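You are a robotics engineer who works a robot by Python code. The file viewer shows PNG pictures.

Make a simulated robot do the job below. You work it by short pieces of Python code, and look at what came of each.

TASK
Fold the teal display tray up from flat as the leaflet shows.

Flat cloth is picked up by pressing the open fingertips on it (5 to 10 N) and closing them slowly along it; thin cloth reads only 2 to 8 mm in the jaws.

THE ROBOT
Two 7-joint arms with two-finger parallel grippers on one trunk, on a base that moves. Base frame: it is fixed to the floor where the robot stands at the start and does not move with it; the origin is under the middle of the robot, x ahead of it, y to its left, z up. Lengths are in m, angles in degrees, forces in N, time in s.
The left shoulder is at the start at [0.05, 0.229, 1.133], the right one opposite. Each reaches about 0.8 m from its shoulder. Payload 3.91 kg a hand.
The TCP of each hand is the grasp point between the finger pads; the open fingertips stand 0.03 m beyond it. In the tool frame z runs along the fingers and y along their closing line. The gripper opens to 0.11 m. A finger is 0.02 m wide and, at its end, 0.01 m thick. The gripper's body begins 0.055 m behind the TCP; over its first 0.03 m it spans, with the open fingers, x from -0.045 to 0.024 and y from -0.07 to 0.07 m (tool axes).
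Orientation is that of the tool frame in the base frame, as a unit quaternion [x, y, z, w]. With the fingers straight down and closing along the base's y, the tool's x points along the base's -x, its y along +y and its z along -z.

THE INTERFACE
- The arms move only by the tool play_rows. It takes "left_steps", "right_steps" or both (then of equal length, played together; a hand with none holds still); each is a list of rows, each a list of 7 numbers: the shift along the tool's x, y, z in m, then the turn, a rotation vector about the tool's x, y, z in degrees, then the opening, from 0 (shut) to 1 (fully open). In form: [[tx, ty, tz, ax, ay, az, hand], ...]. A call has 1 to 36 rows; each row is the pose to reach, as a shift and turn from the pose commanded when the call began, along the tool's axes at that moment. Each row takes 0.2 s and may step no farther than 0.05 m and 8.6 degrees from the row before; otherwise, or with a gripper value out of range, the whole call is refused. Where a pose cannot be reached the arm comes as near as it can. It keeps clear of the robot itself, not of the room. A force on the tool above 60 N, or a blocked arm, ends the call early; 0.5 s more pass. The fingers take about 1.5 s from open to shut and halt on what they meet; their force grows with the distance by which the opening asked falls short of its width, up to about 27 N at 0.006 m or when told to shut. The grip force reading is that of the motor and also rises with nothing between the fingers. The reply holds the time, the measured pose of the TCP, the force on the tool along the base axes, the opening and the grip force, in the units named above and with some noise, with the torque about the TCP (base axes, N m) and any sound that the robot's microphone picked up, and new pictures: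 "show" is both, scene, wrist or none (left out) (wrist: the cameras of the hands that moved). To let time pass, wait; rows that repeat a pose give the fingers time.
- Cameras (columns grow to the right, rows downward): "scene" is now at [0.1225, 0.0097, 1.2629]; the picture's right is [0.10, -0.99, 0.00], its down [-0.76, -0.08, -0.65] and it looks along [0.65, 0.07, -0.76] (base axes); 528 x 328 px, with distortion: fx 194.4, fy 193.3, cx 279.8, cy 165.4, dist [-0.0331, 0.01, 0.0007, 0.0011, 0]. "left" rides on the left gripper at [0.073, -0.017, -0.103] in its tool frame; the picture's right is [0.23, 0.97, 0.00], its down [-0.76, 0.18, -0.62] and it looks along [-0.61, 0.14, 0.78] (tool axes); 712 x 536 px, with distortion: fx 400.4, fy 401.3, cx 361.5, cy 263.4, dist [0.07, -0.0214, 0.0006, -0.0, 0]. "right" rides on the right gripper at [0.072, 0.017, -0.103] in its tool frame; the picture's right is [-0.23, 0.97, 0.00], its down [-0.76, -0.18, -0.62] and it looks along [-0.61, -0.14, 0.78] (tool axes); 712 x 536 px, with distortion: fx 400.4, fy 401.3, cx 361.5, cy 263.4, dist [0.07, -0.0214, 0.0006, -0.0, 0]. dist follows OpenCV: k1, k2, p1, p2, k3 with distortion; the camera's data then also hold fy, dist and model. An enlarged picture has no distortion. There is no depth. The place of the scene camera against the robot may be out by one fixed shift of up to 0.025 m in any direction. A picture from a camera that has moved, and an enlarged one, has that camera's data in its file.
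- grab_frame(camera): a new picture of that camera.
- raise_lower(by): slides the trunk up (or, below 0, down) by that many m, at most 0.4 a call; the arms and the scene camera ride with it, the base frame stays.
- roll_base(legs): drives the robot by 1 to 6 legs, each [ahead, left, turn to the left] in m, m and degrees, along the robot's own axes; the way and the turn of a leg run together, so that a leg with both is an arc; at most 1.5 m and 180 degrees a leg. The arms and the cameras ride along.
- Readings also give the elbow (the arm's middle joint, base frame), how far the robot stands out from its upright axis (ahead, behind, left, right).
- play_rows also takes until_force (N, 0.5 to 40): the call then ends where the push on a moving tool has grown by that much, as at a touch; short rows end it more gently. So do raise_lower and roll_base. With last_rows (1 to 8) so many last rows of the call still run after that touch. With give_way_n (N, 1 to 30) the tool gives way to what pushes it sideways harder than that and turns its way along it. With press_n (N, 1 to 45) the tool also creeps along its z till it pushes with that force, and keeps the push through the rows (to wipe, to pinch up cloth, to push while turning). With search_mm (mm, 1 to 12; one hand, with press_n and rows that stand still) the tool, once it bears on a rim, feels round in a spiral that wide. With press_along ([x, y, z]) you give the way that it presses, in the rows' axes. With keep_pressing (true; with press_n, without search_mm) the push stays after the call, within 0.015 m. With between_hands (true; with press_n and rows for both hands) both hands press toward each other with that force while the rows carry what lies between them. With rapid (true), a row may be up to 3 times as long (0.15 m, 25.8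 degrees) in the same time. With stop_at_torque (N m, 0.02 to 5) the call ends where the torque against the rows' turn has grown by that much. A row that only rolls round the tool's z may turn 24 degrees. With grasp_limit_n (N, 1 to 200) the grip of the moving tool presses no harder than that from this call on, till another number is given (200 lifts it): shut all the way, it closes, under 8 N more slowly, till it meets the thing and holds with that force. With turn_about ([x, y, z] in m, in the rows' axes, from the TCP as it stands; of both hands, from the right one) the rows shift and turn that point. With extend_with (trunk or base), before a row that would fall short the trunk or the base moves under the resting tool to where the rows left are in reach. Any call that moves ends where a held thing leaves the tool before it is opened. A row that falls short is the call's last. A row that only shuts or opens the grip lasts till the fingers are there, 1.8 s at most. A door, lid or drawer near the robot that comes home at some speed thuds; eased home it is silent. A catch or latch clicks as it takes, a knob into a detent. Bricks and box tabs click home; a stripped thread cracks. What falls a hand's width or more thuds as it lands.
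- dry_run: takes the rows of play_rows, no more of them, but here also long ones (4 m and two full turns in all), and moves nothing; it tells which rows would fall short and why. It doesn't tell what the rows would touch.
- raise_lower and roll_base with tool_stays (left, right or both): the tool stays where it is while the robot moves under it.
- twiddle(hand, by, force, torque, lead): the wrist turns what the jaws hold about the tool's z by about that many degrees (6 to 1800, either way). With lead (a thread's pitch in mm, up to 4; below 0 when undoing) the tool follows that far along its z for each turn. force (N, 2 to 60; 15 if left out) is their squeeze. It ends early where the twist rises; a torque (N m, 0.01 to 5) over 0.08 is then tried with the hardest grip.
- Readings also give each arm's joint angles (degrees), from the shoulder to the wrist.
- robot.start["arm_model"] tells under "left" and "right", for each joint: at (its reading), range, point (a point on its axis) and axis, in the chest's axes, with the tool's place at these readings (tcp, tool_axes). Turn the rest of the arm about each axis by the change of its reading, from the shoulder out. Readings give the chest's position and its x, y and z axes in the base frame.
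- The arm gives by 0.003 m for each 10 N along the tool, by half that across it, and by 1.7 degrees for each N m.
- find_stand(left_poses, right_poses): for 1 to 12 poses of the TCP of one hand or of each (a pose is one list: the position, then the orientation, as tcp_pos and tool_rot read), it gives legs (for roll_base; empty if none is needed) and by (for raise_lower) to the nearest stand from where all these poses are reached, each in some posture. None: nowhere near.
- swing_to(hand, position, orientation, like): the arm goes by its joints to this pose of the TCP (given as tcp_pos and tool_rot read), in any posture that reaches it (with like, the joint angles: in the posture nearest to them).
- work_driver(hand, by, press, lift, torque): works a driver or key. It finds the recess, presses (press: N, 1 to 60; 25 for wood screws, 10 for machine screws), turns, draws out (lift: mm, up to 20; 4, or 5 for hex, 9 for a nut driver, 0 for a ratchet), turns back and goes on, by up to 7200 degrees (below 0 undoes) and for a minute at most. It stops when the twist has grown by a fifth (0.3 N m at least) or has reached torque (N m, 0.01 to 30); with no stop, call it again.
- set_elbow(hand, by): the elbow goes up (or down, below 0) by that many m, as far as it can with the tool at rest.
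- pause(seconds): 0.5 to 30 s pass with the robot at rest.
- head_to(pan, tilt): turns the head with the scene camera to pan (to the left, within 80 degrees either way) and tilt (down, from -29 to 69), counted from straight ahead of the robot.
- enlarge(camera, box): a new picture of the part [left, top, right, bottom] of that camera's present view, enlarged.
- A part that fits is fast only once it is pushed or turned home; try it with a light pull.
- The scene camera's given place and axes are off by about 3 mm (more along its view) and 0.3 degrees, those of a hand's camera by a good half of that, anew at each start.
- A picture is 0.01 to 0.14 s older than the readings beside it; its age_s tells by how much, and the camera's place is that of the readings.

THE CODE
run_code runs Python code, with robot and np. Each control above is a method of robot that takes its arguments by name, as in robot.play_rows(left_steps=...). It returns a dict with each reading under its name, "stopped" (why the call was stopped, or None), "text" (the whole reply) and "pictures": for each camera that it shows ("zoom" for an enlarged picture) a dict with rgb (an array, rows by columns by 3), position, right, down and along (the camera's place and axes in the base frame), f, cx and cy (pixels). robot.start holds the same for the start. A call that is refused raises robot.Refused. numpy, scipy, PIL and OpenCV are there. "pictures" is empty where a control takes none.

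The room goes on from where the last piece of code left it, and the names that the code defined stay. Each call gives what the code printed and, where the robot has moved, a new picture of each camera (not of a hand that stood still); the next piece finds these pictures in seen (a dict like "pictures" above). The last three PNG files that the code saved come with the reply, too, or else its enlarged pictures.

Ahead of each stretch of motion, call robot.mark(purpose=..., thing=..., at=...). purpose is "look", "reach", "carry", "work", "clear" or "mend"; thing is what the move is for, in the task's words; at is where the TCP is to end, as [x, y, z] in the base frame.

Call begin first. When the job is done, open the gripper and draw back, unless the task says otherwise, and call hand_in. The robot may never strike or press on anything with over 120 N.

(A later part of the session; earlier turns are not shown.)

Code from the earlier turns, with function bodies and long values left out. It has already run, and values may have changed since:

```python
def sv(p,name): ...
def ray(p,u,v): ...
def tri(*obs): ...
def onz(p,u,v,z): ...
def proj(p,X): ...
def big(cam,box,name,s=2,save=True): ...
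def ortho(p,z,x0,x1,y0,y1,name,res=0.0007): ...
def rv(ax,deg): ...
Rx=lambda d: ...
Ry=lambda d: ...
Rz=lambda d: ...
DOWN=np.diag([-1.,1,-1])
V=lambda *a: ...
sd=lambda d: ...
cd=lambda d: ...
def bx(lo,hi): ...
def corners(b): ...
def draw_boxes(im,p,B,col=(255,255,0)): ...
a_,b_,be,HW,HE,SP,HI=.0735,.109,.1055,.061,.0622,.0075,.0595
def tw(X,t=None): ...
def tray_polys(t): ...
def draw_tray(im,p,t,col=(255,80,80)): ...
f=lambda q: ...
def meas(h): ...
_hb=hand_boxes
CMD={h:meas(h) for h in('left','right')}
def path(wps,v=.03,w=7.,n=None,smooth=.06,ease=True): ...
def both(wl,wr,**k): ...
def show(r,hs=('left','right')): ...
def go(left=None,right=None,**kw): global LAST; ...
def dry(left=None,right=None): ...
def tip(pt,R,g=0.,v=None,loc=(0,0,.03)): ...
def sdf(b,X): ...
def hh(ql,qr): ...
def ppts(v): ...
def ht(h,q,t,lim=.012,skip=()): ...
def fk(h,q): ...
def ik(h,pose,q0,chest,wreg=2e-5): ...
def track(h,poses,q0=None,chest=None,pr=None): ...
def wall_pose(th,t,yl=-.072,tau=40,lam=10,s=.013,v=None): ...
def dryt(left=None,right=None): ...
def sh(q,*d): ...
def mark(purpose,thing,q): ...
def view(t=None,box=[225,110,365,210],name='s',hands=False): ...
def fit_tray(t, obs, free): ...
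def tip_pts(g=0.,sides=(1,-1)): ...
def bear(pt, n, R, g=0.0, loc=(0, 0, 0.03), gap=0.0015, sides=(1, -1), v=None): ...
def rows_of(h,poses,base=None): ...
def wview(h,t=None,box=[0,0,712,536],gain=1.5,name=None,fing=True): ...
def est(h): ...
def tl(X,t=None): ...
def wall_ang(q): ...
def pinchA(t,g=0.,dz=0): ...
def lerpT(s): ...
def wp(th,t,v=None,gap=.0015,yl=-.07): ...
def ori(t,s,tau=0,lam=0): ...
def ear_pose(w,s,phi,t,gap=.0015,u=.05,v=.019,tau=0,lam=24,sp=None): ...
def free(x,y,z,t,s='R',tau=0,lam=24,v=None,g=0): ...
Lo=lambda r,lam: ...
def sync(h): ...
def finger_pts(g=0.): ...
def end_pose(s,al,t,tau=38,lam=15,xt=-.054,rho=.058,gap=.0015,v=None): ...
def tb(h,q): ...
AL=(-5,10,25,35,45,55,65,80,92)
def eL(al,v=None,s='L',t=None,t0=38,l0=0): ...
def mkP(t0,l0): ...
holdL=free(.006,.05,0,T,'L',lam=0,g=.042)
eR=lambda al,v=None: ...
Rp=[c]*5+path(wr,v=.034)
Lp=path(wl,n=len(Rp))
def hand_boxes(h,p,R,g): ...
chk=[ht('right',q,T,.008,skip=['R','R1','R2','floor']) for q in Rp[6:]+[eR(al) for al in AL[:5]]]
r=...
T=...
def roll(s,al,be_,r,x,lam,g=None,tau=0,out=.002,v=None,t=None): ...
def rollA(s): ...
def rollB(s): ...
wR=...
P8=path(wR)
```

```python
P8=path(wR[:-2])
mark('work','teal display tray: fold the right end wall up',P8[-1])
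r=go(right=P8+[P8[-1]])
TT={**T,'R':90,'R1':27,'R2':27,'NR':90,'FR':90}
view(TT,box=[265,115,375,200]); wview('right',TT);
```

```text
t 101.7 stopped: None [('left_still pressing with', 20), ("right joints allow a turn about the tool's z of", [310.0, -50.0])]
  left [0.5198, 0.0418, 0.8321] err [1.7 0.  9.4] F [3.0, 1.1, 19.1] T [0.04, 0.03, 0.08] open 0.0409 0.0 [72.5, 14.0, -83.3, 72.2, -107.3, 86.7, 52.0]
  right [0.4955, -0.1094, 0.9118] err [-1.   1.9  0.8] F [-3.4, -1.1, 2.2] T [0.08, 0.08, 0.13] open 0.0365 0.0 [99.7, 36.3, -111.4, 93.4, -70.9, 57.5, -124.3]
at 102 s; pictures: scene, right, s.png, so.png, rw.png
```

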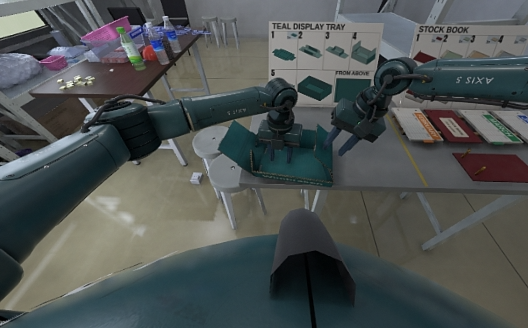

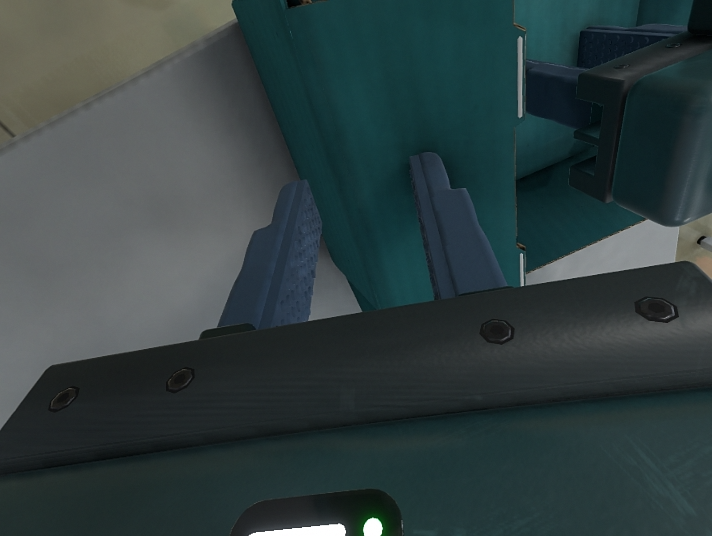

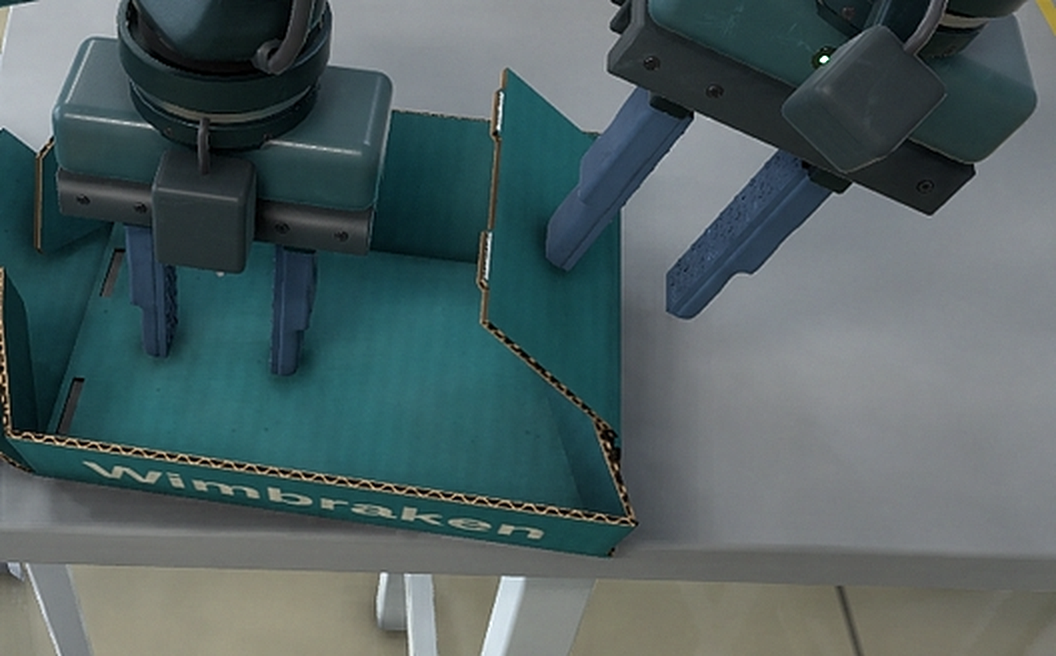

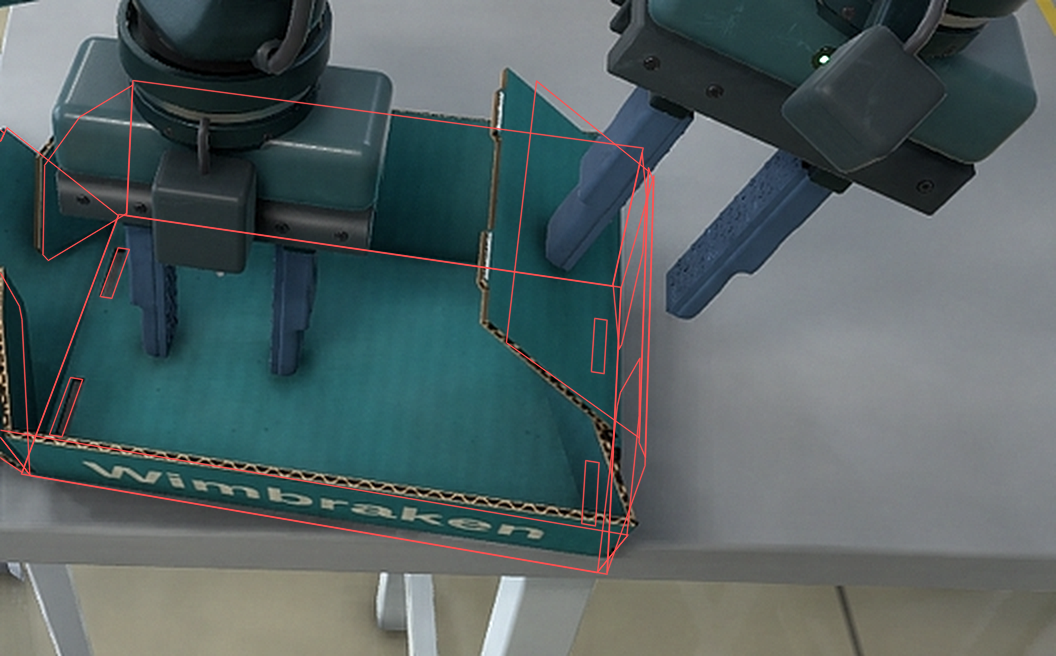

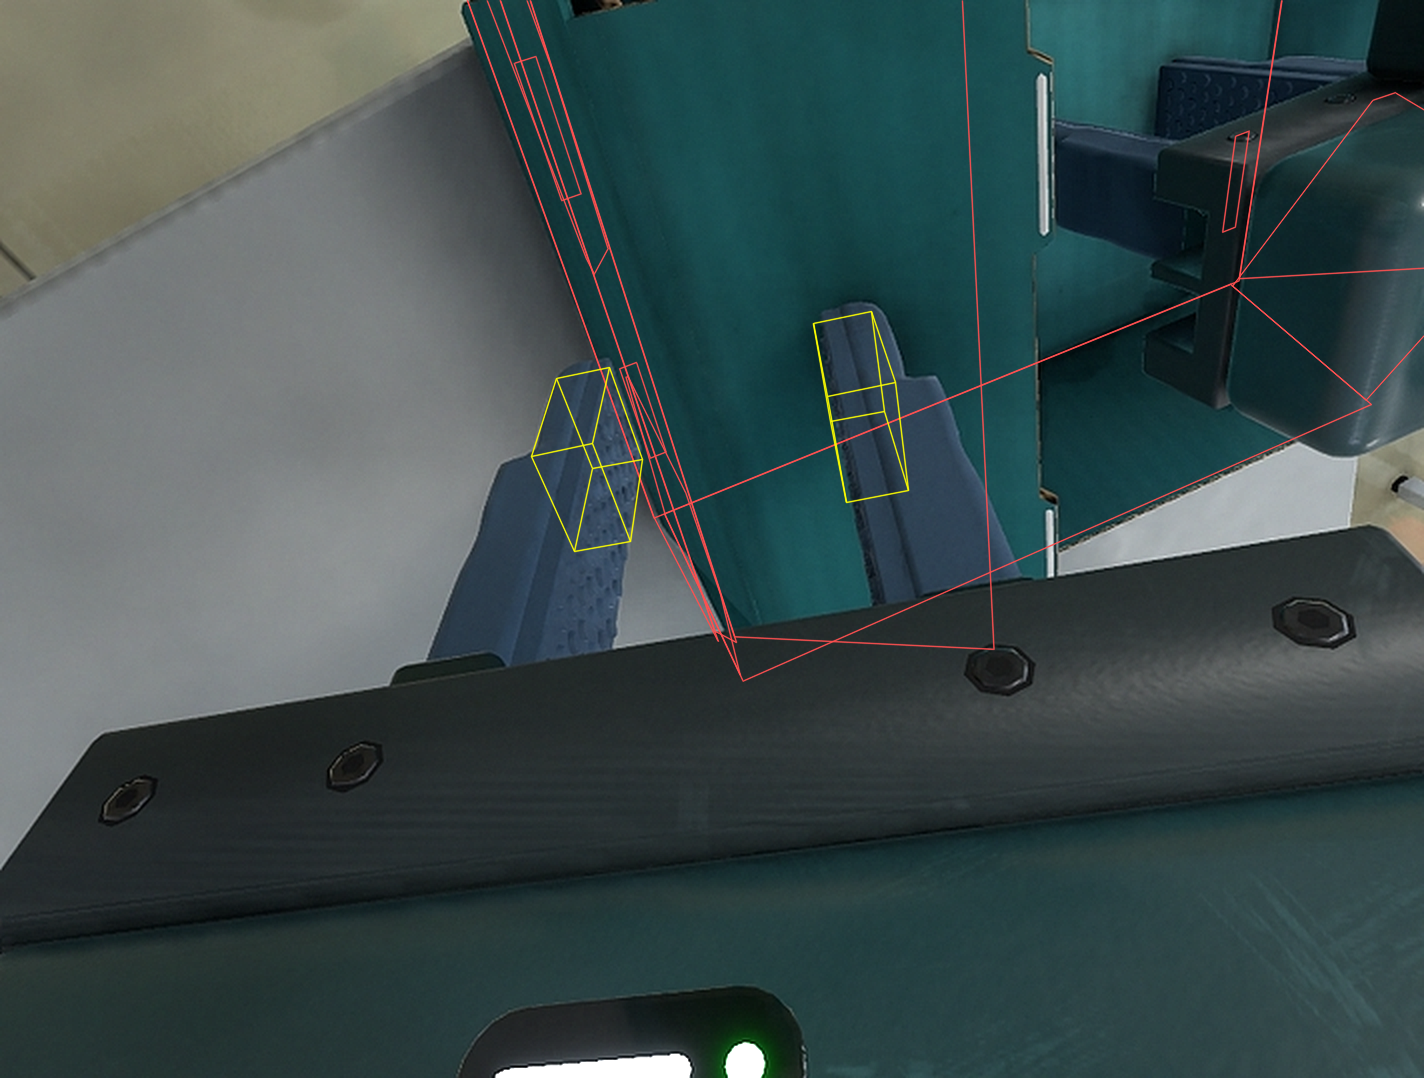

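```python
TT=fit_tray(TT,[('s','slotL1','c',113,274),('s','N',2,8,433),('s','N',3,635,522),('s','floor',0,612,555),('s','R2',3,483,322),('s','R2',2,505,69),('s','R',3,617,460),('s','R1',3,607,432),('s','FL',3,39,156)],['x','y','yaw','N','R','R1','R2'])
view(TT,box=[310,150,350,190],name='e')
wview('left',None,box=[400,100,712,400],fing=False);
```

```text
{'x': np.float64(0.5106), 'y': np.float64(-0.0048), 'yaw': np.float64(-4.4747), 'N': np.float64(66.7297), 'R': np.float64(99.9327), 'R1': np.float64(33.0658), 'R2': np.float64(6.8547)} res [  0.1  -2.5  -6.5  -2.3   1.6   1.    1.3   6.5  -0.4   4.    1.8  -1.9
   0.7 -10.2  -1.6  -3.5   3.8   9.2]
at 102 s; pictures: e.png, eo.png, lw.png
```

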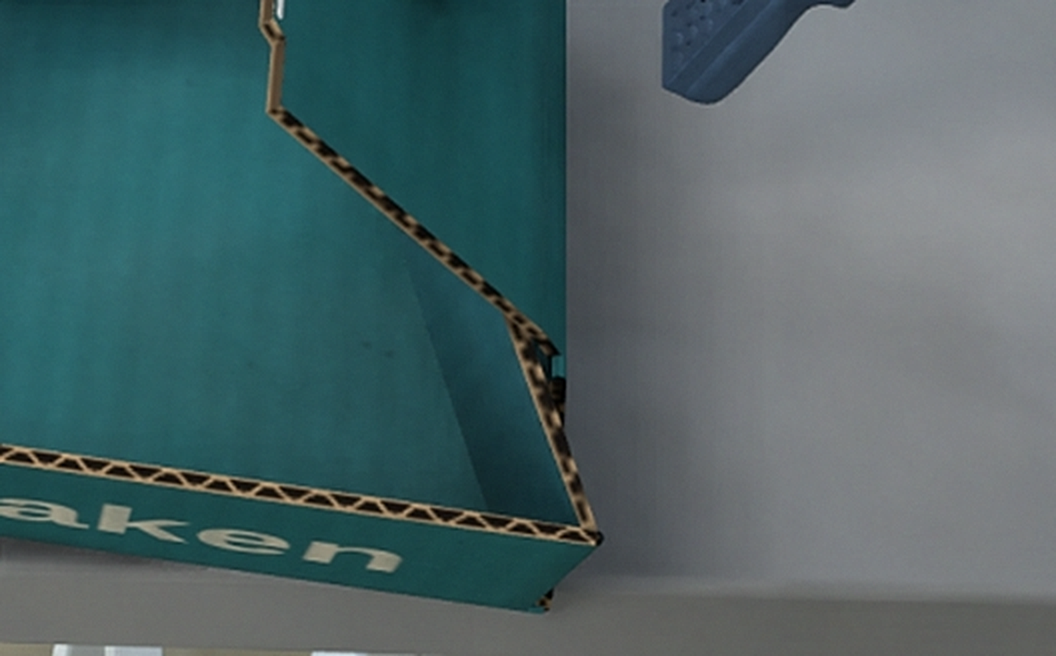

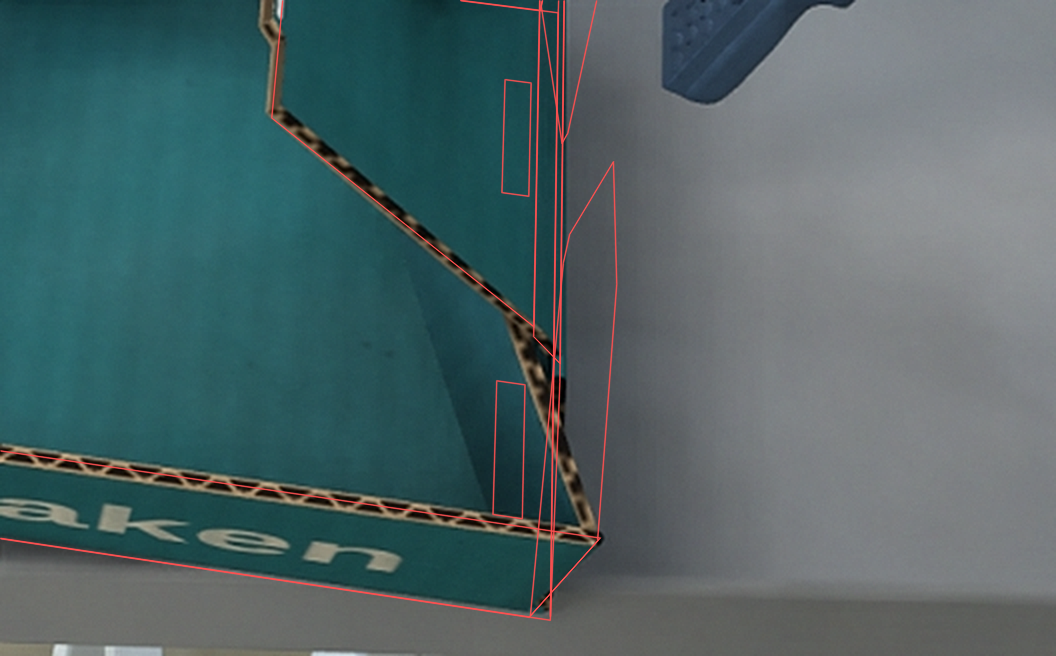

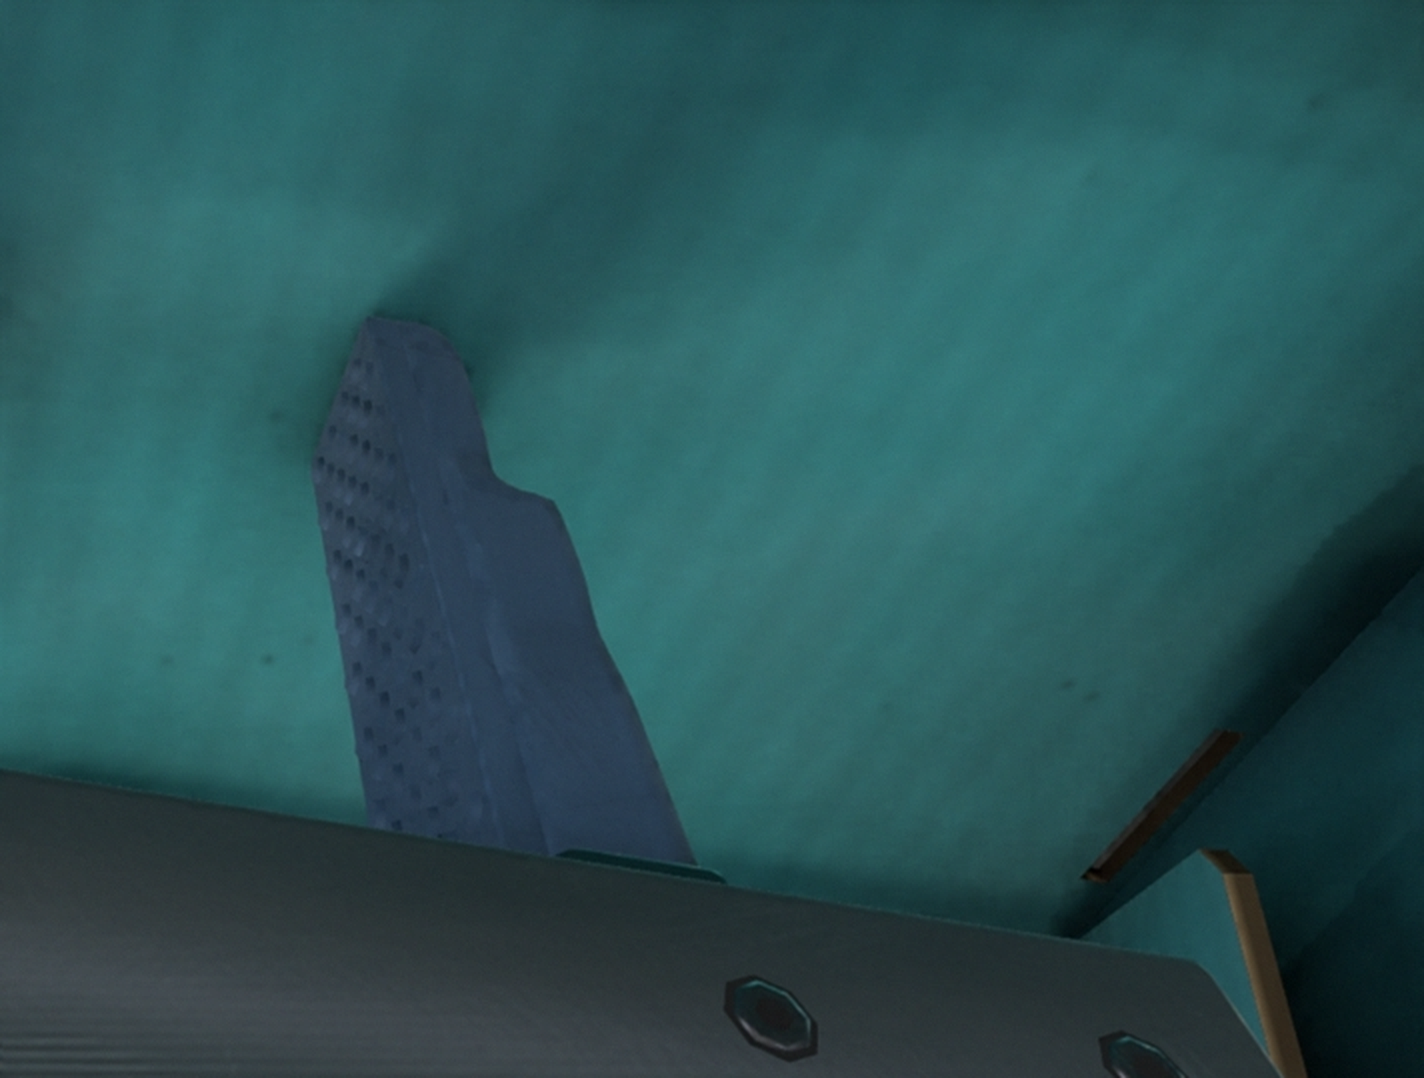

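```python
T={**TT}
def cur_r(h,s,t):
    p,R,g=meas(h); sy=1 if s=='L' else -1; E=lambda a:V(0,sy*cd(a),sd(a)); X=tl(p+R@V(0,g/2+.003,.03),t)
    o=V(0,sy*b_,-.0013)+HE*E(t[s])+SP*E(t[s]+t[s+'1']); a=t[s]+t[s+'1']+t[s+'2']; return (X-o)@E(a),(X-o)@E(a+90),X[0]
r0,d0,x0=cur_r('right','R',T); print(r0,d0,x0)
x0-=.001
w=[CMD['right'],roll('R',94,58,r0,x0,20,.036,v=.005),roll('R',90,76,r0,x0,20,.036,v=.005),roll('R',89,95,r0+.0005,x0,20,.036,v=.005),roll('R',89,118,r0+.0015,x0,20,.036,v=.005)]
for q,(al,b) in zip(w[1:],((94,58),(90,76),(89,95),(89,118))): print(tl(q[0]),ht('right',q,{**T,'R':al,'R1':b/2,'R2':b/2}))
P9=path(w); print(len(P9))
mark('work','teal display tray: roll the right inner wall over the ears',P9[-1])
r=go(right=P9+[P9[-1]]*2,until_force=14)
TT={**T,'R':89,'R1':59,'R2':59}
view(TT,box=[285,130,360,190]); wview('left',None,box=[400,100,712,400],fing=False);
```

```text
0.02803345251749917 -0.005553880726371028 -0.006332514172406238
[-0.0073 -0.1064  0.1022] [('R', 'tip-1', 10.2), ('R1', 'tip-1', 10.2), ('R2', 'tip+1', -0.9)]
[-0.0073 -0.1075  0.0959] [('R', 'tip-1', 5.2), ('R1', 'tip-1', 5.2), ('R2', 'tip+1', -0.2)]
[-0.0073 -0.106   0.0873] [('NR', 'tip-1', 9.1), ('R', 'tip-1', 2.8), ('R1', 'tip-1', 5.6), ('R2', 'tip+1', -0.2)]
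[-0.0073 -0.1059  0.0755] [('NR', 'tip-1', 7.1), ('R', 'tip-1', 2.9), ('R1', 'tip-1', 9.5), ('R2', 'tip+1', 0.0)]
9
t 103.7 stopped: stopped in row 8 (right hand): the force on the tool changed by as much as was asked; the commanded pose now lies on the row's line, as far along as the tool got [('left_still pressing with', 20), ("right joints allow a turn about the tool's z of", [320.0, -40.0]), ('stopped in row 8 (right hand)', "the force on the tool changed by as much as was asked; the commanded pose now lies on the row's line, as far along as the tool got")]
  left [0.5198, 0.0418, 0.8321] err [1.7 0.  9.4] F [1.8, -1.2, 19.5] T [0.05, 0.04, 0.12] open 0.0409 0.1 [72.5, 14.0, -83.2, 72.1, -107.2, 86.7, 51.9]
  right [0.4957, -0.1055, 0.9016] err [-0.4 -0.8  1.9] F [-2.0, -1.8, 3.6] T [0.09, 0.07, 0.04] open 0.0366 0.0 [97.6, 36.5, -110.8, 93.4, -72.2, 55.4, -125.8]
at 104 s; pictures: scene, right, s.png, so.png, lw.png
```

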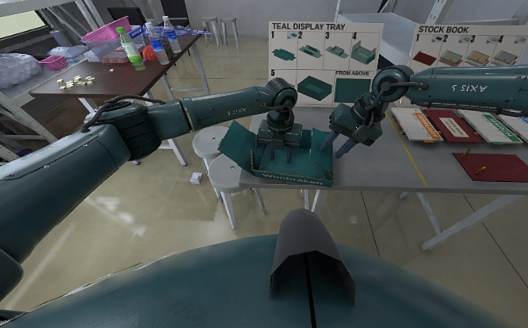

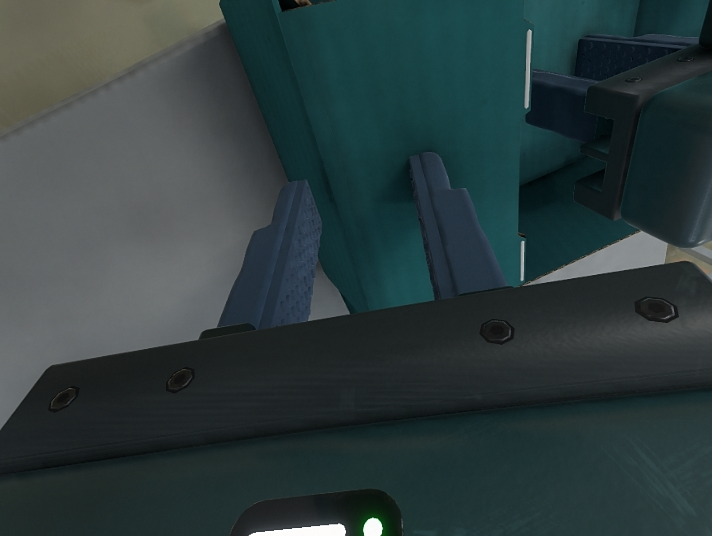

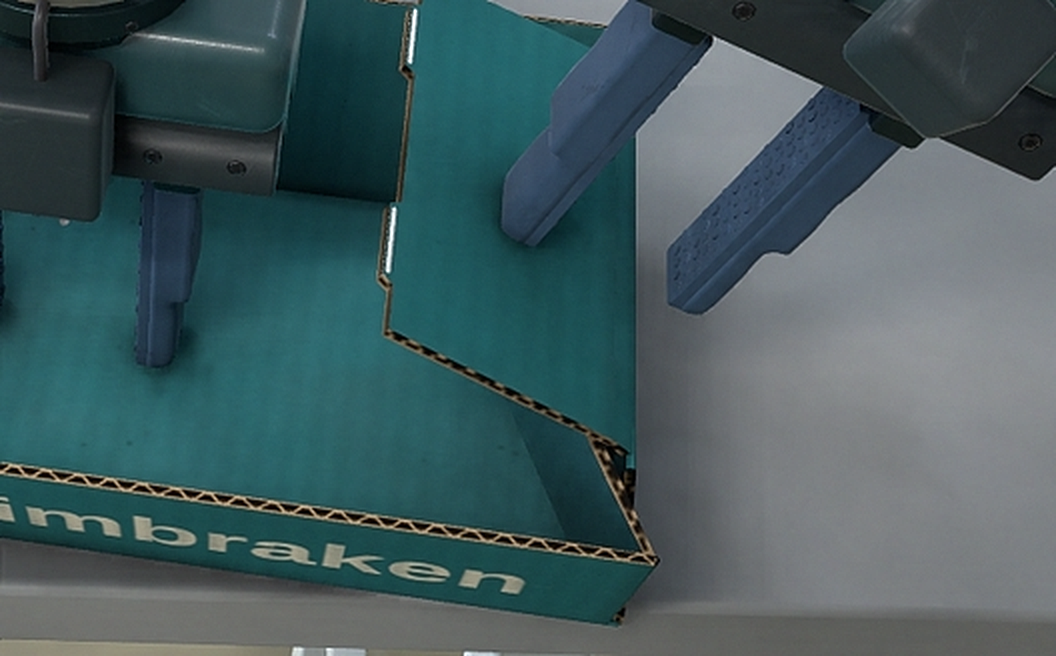

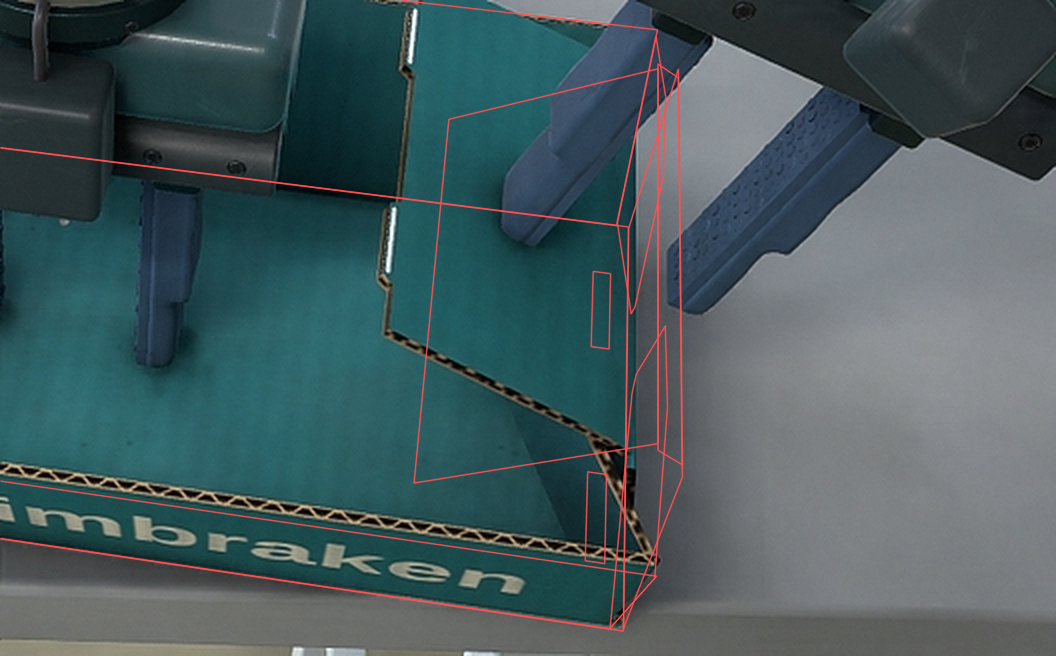

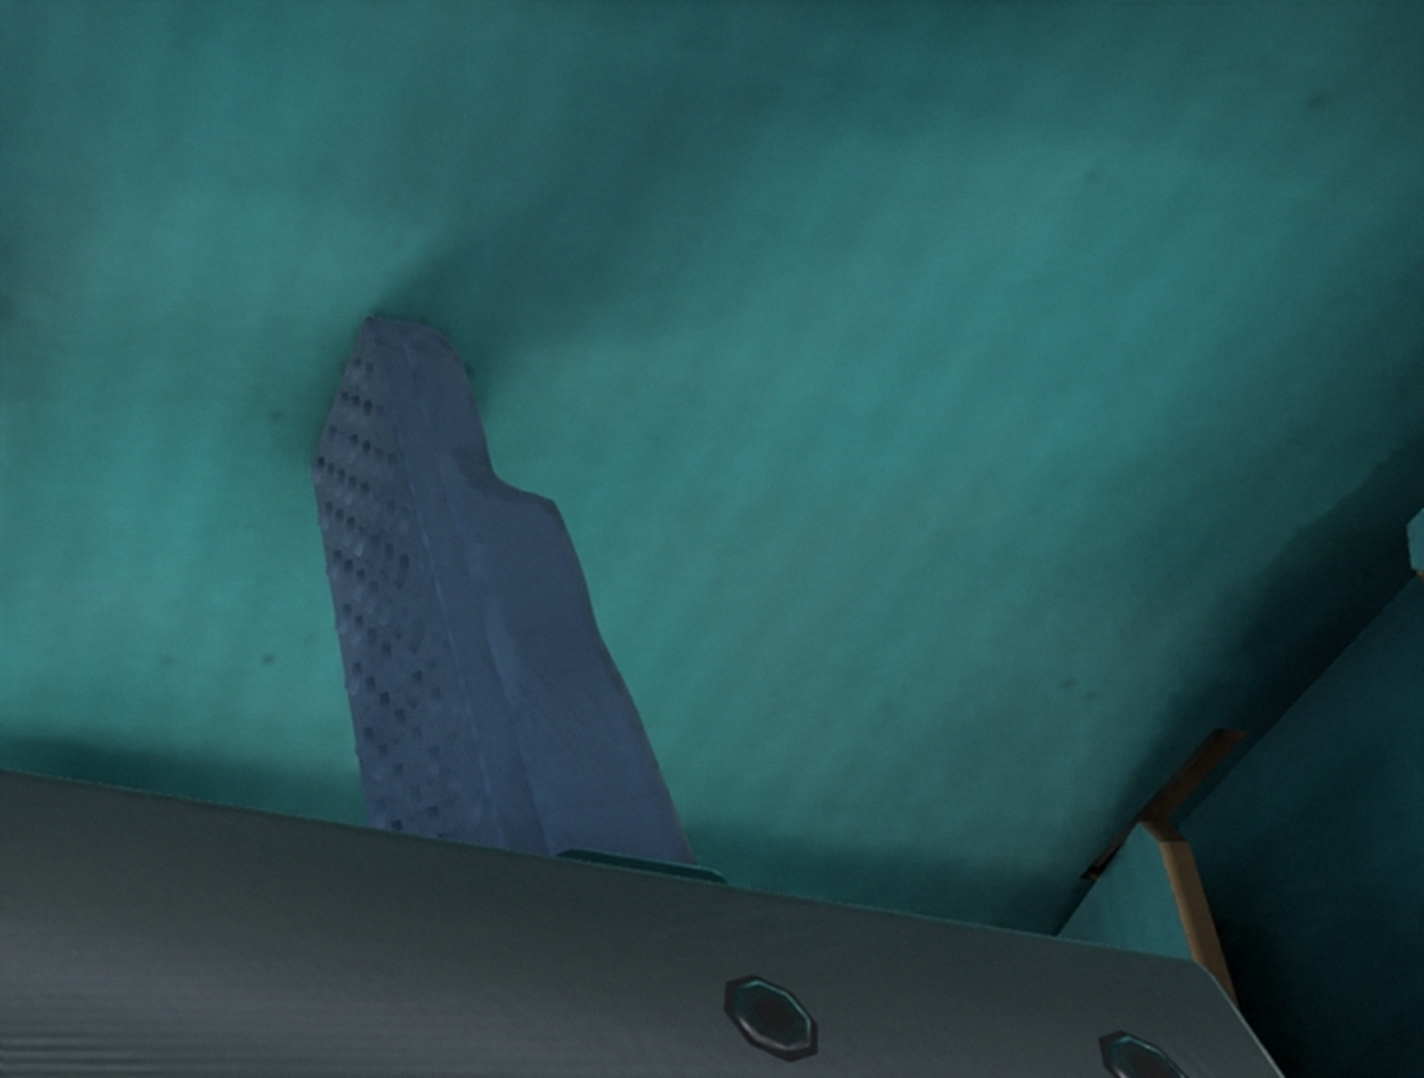

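```python
view({**T,'R1':35,'R2':25},box=[240,120,360,200],name='s2')
TT=fit_tray({**T,'R1':35,'R2':25},[('s','N',3,655,560),('s','floor',0,621,624),('s','R2',3,388,333),('s','R',3,631,482)],['N','R','R1','R2'])
print(cur_r('right','R',TT))
```

```text
{'N': np.float64(70.181), 'R': np.float64(99.5964), 'R1': np.float64(54.1184), 'R2': np.float64(-0.0007)} res [  2.3   0.2   1.9   6.6   0.5   0.5  -0.2 -10.1]
(np.float64(0.025602770950366057), np.float64(-0.004160220675424898), np.float64(-0.006726252897872392))
at 104 s; pictures: s2.png, s2o.png
```

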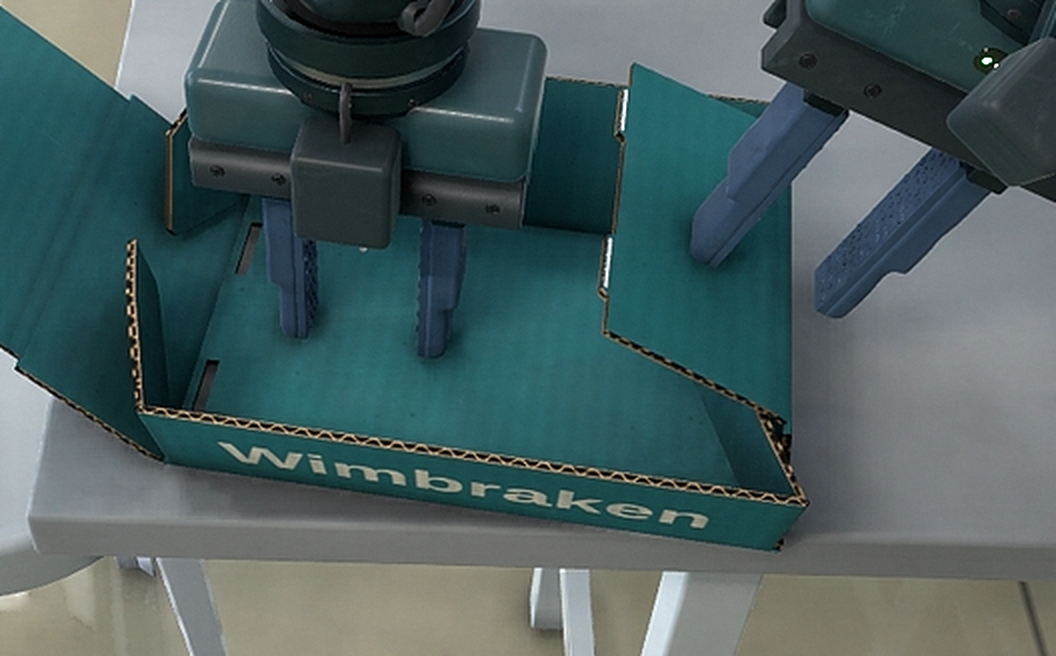

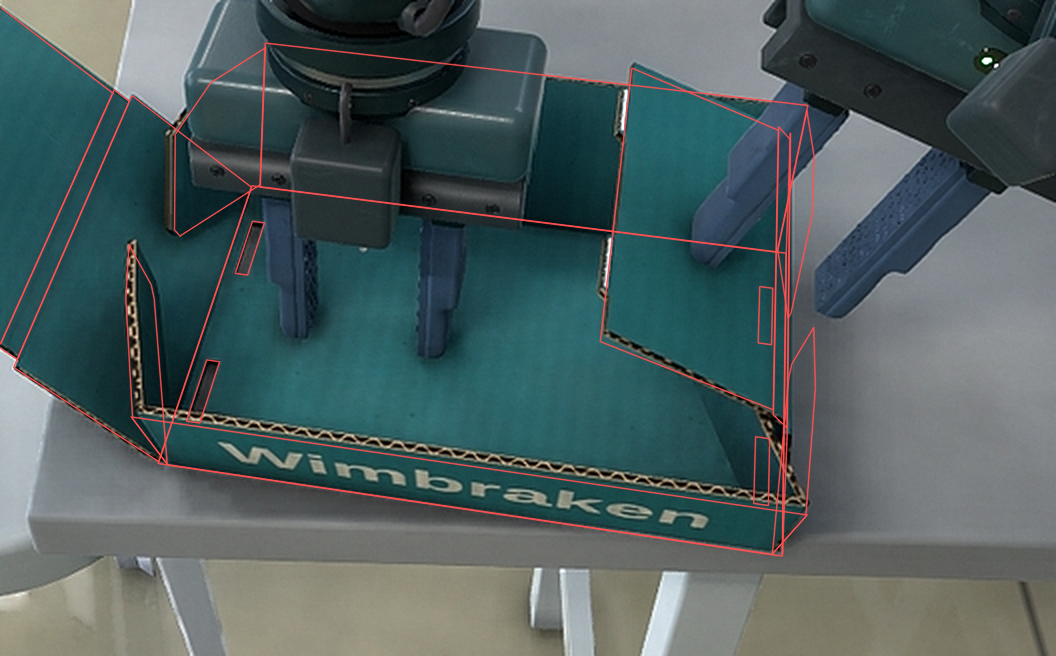

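```python
T={**TT,'FL':71,'F':70}
CMD['left']=(est('left'),)+CMD['left'][1:]; c=CMD['left']; m=meas('left')
Lo=lambda r,lam=0:Rz(T['yaw'])@Rx(-lam)@Rz(r)@DOWN
hover=tip(tw([0,.119,.076]),Lo(270),.098)
wl=[c,(m[0]+V(0,0,.025),Lo(184),.042,.02),tip(tw([.002,.058,.072]),Lo(205),.05),tip(tw([0,.10,.088]),Lo(245),.085),hover]
Lp=[c]*4+path(wl,w=7.5)
Rp=path([CMD['right'],sh(CMD['right'],*(Rz(T['yaw'])@V(-.001,-.014,.004)))],n=4); Rp+=[Rp[-1]]*(len(Lp)-4)
print([ht('left',q,T,.008) for q in Lp[6:]],min(hh(a,b) for a,b in zip(Lp,Rp)),dryt(Lp,Rp))
mark('mend','teal display tray: take both left ears to hold the long walls upright',hover)
r=go(Lp,Rp); sync('left')
T.update(R=89,R1=55,R2=6,NR=90,FR=90)
view(T,box=[240,120,360,200],hands=False); wview('left',T);
```

```text
[[], [], [], [], [], [], [], [], [], [], [], [], []] (0.0527, 'body', 'tip+1') every row is in reach
t 107.9 stopped: None [("left joints allow a turn about the tool's z of", [310.0, -30.0]), ("right joints allow a turn about the tool's z of", [320.0, -40.0])]
  left [0.5172, 0.1147, 0.9071] err [-2.7  0.9 -1.9] F [0.4, -0.3, 0.8] T [0.02, 0.01, 0.04] open 0.0965 0.0 [74.0, 25.6, -72.6, 83.4, -105.6, 98.3, 140.0]
  right [0.4945, -0.1183, 0.906] err [0.4 0.3 2.3] F [0.0, 0.0, 4.5] T [0.15, 0.0, 0.03] open 0.0367 1.5 [98.1, 38.8, -110.5, 94.6, -72.0, 56.1, -126.9]
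at 108 s; pictures: scene, right, left, s.png, so.png, lw.png
```

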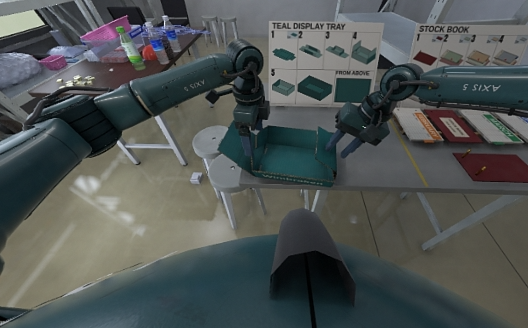

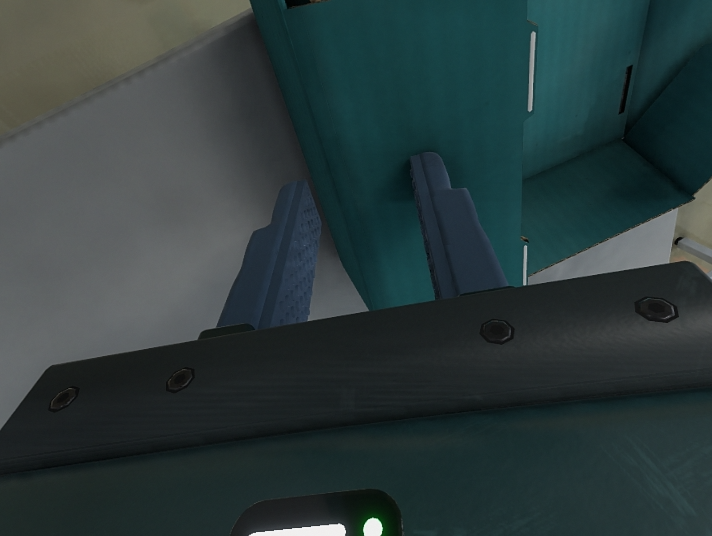

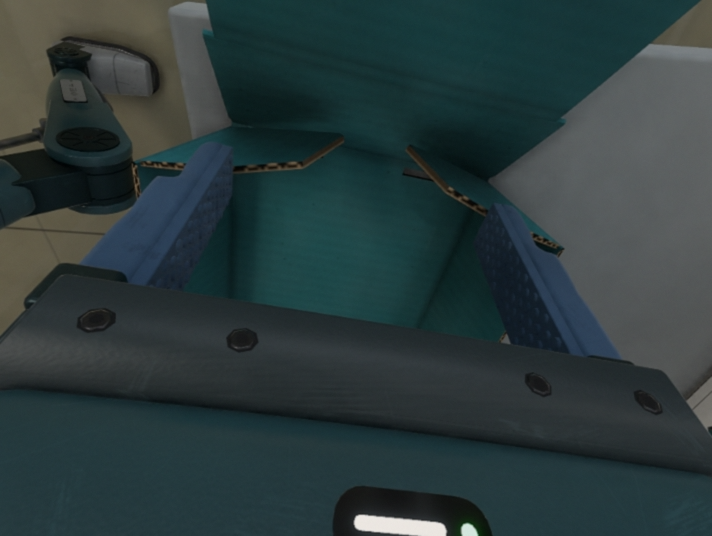

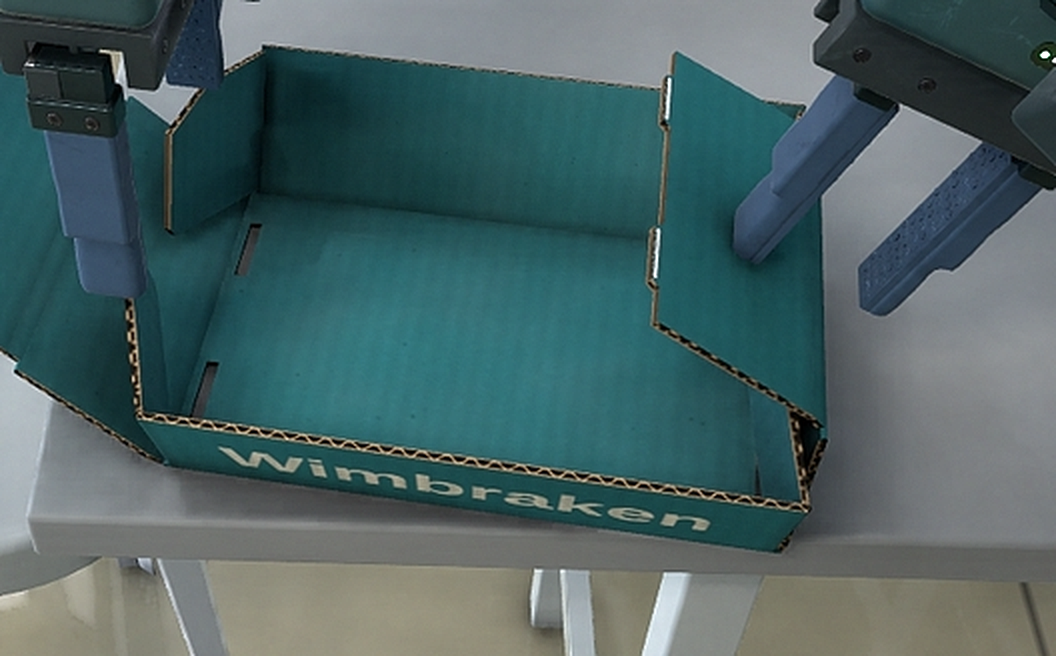

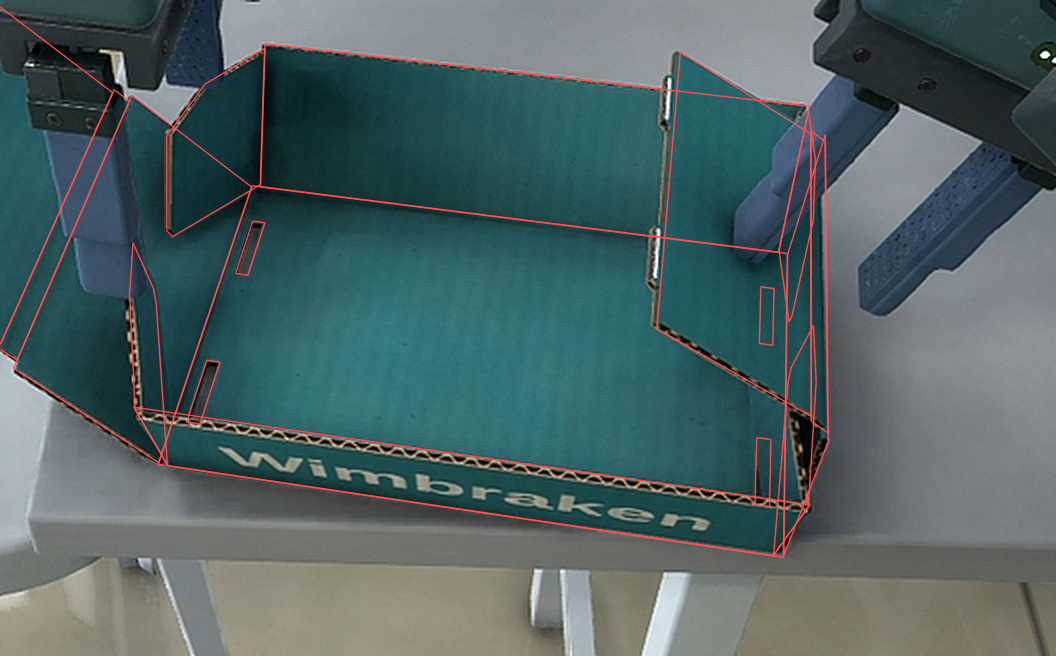

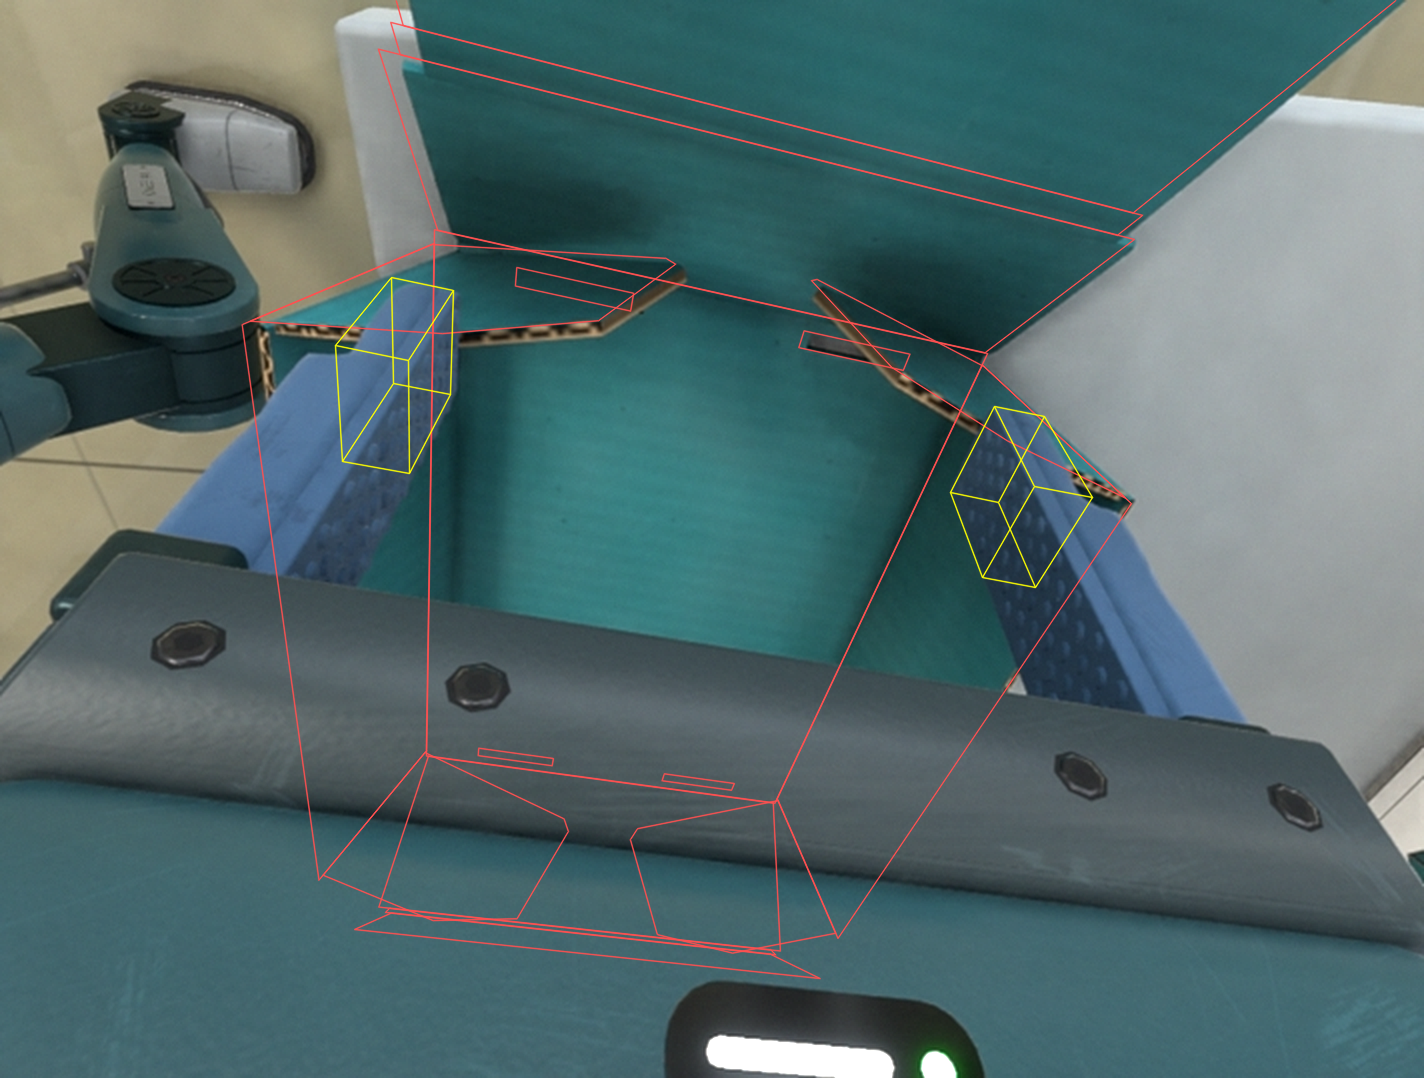

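```python
pe=lambda y,z,g:tip(tw([0.0005,y,z-.0025]),Lo(270),g)
w=[CMD['left'],pe(.119,.0653,.098)+(.005,),pe(.110,.0640,.084)+(.004,),pe(.104,.0603,.067)+(.003,),pe(.102,.0556,.052)+(.002,)]
P=path(w); print(len(P))
mark('work','teal display tray: hold both long walls upright by the left ears',P[-1])
r=go(left=P+[P[-1]]*2)
TT={**T,'N':89,'F':89,'NL':95,'FL':95}
view(TT,box=[240,120,360,200],hands=False); wview('left',None,fing=False);
```

```text
12
t 111.0 stopped: None [('left_mean force', [-0.72, 1.09, 10.82]), ('right_mean force', [0.58, 0.33, 3.24]), ("left joints allow a turn about the tool's z of", [310.0, -30.0])]
  left [0.5198, 0.0963, 0.8917] err [ 0.7 -0.6  5.6] F [0.6, 0.2, 9.4] T [0.01, 0.01, -0.03] open 0.0536 0.1 [73.0, 22.9, -73.6, 81.4, -107.4, 96.2, 140.6]
  right [0.4944, -0.1185, 0.9056] err [0.3 0.1 1.9] F [0.9, 0.2, 2.6] T [0.12, 0.0, -0.03] open 0.0367 1.2 [98.0, 38.8, -110.6, 94.6, -72.1, 56.0, -126.8]
at 111 s; pictures: scene, left, s.png, so.png, lw.png
```

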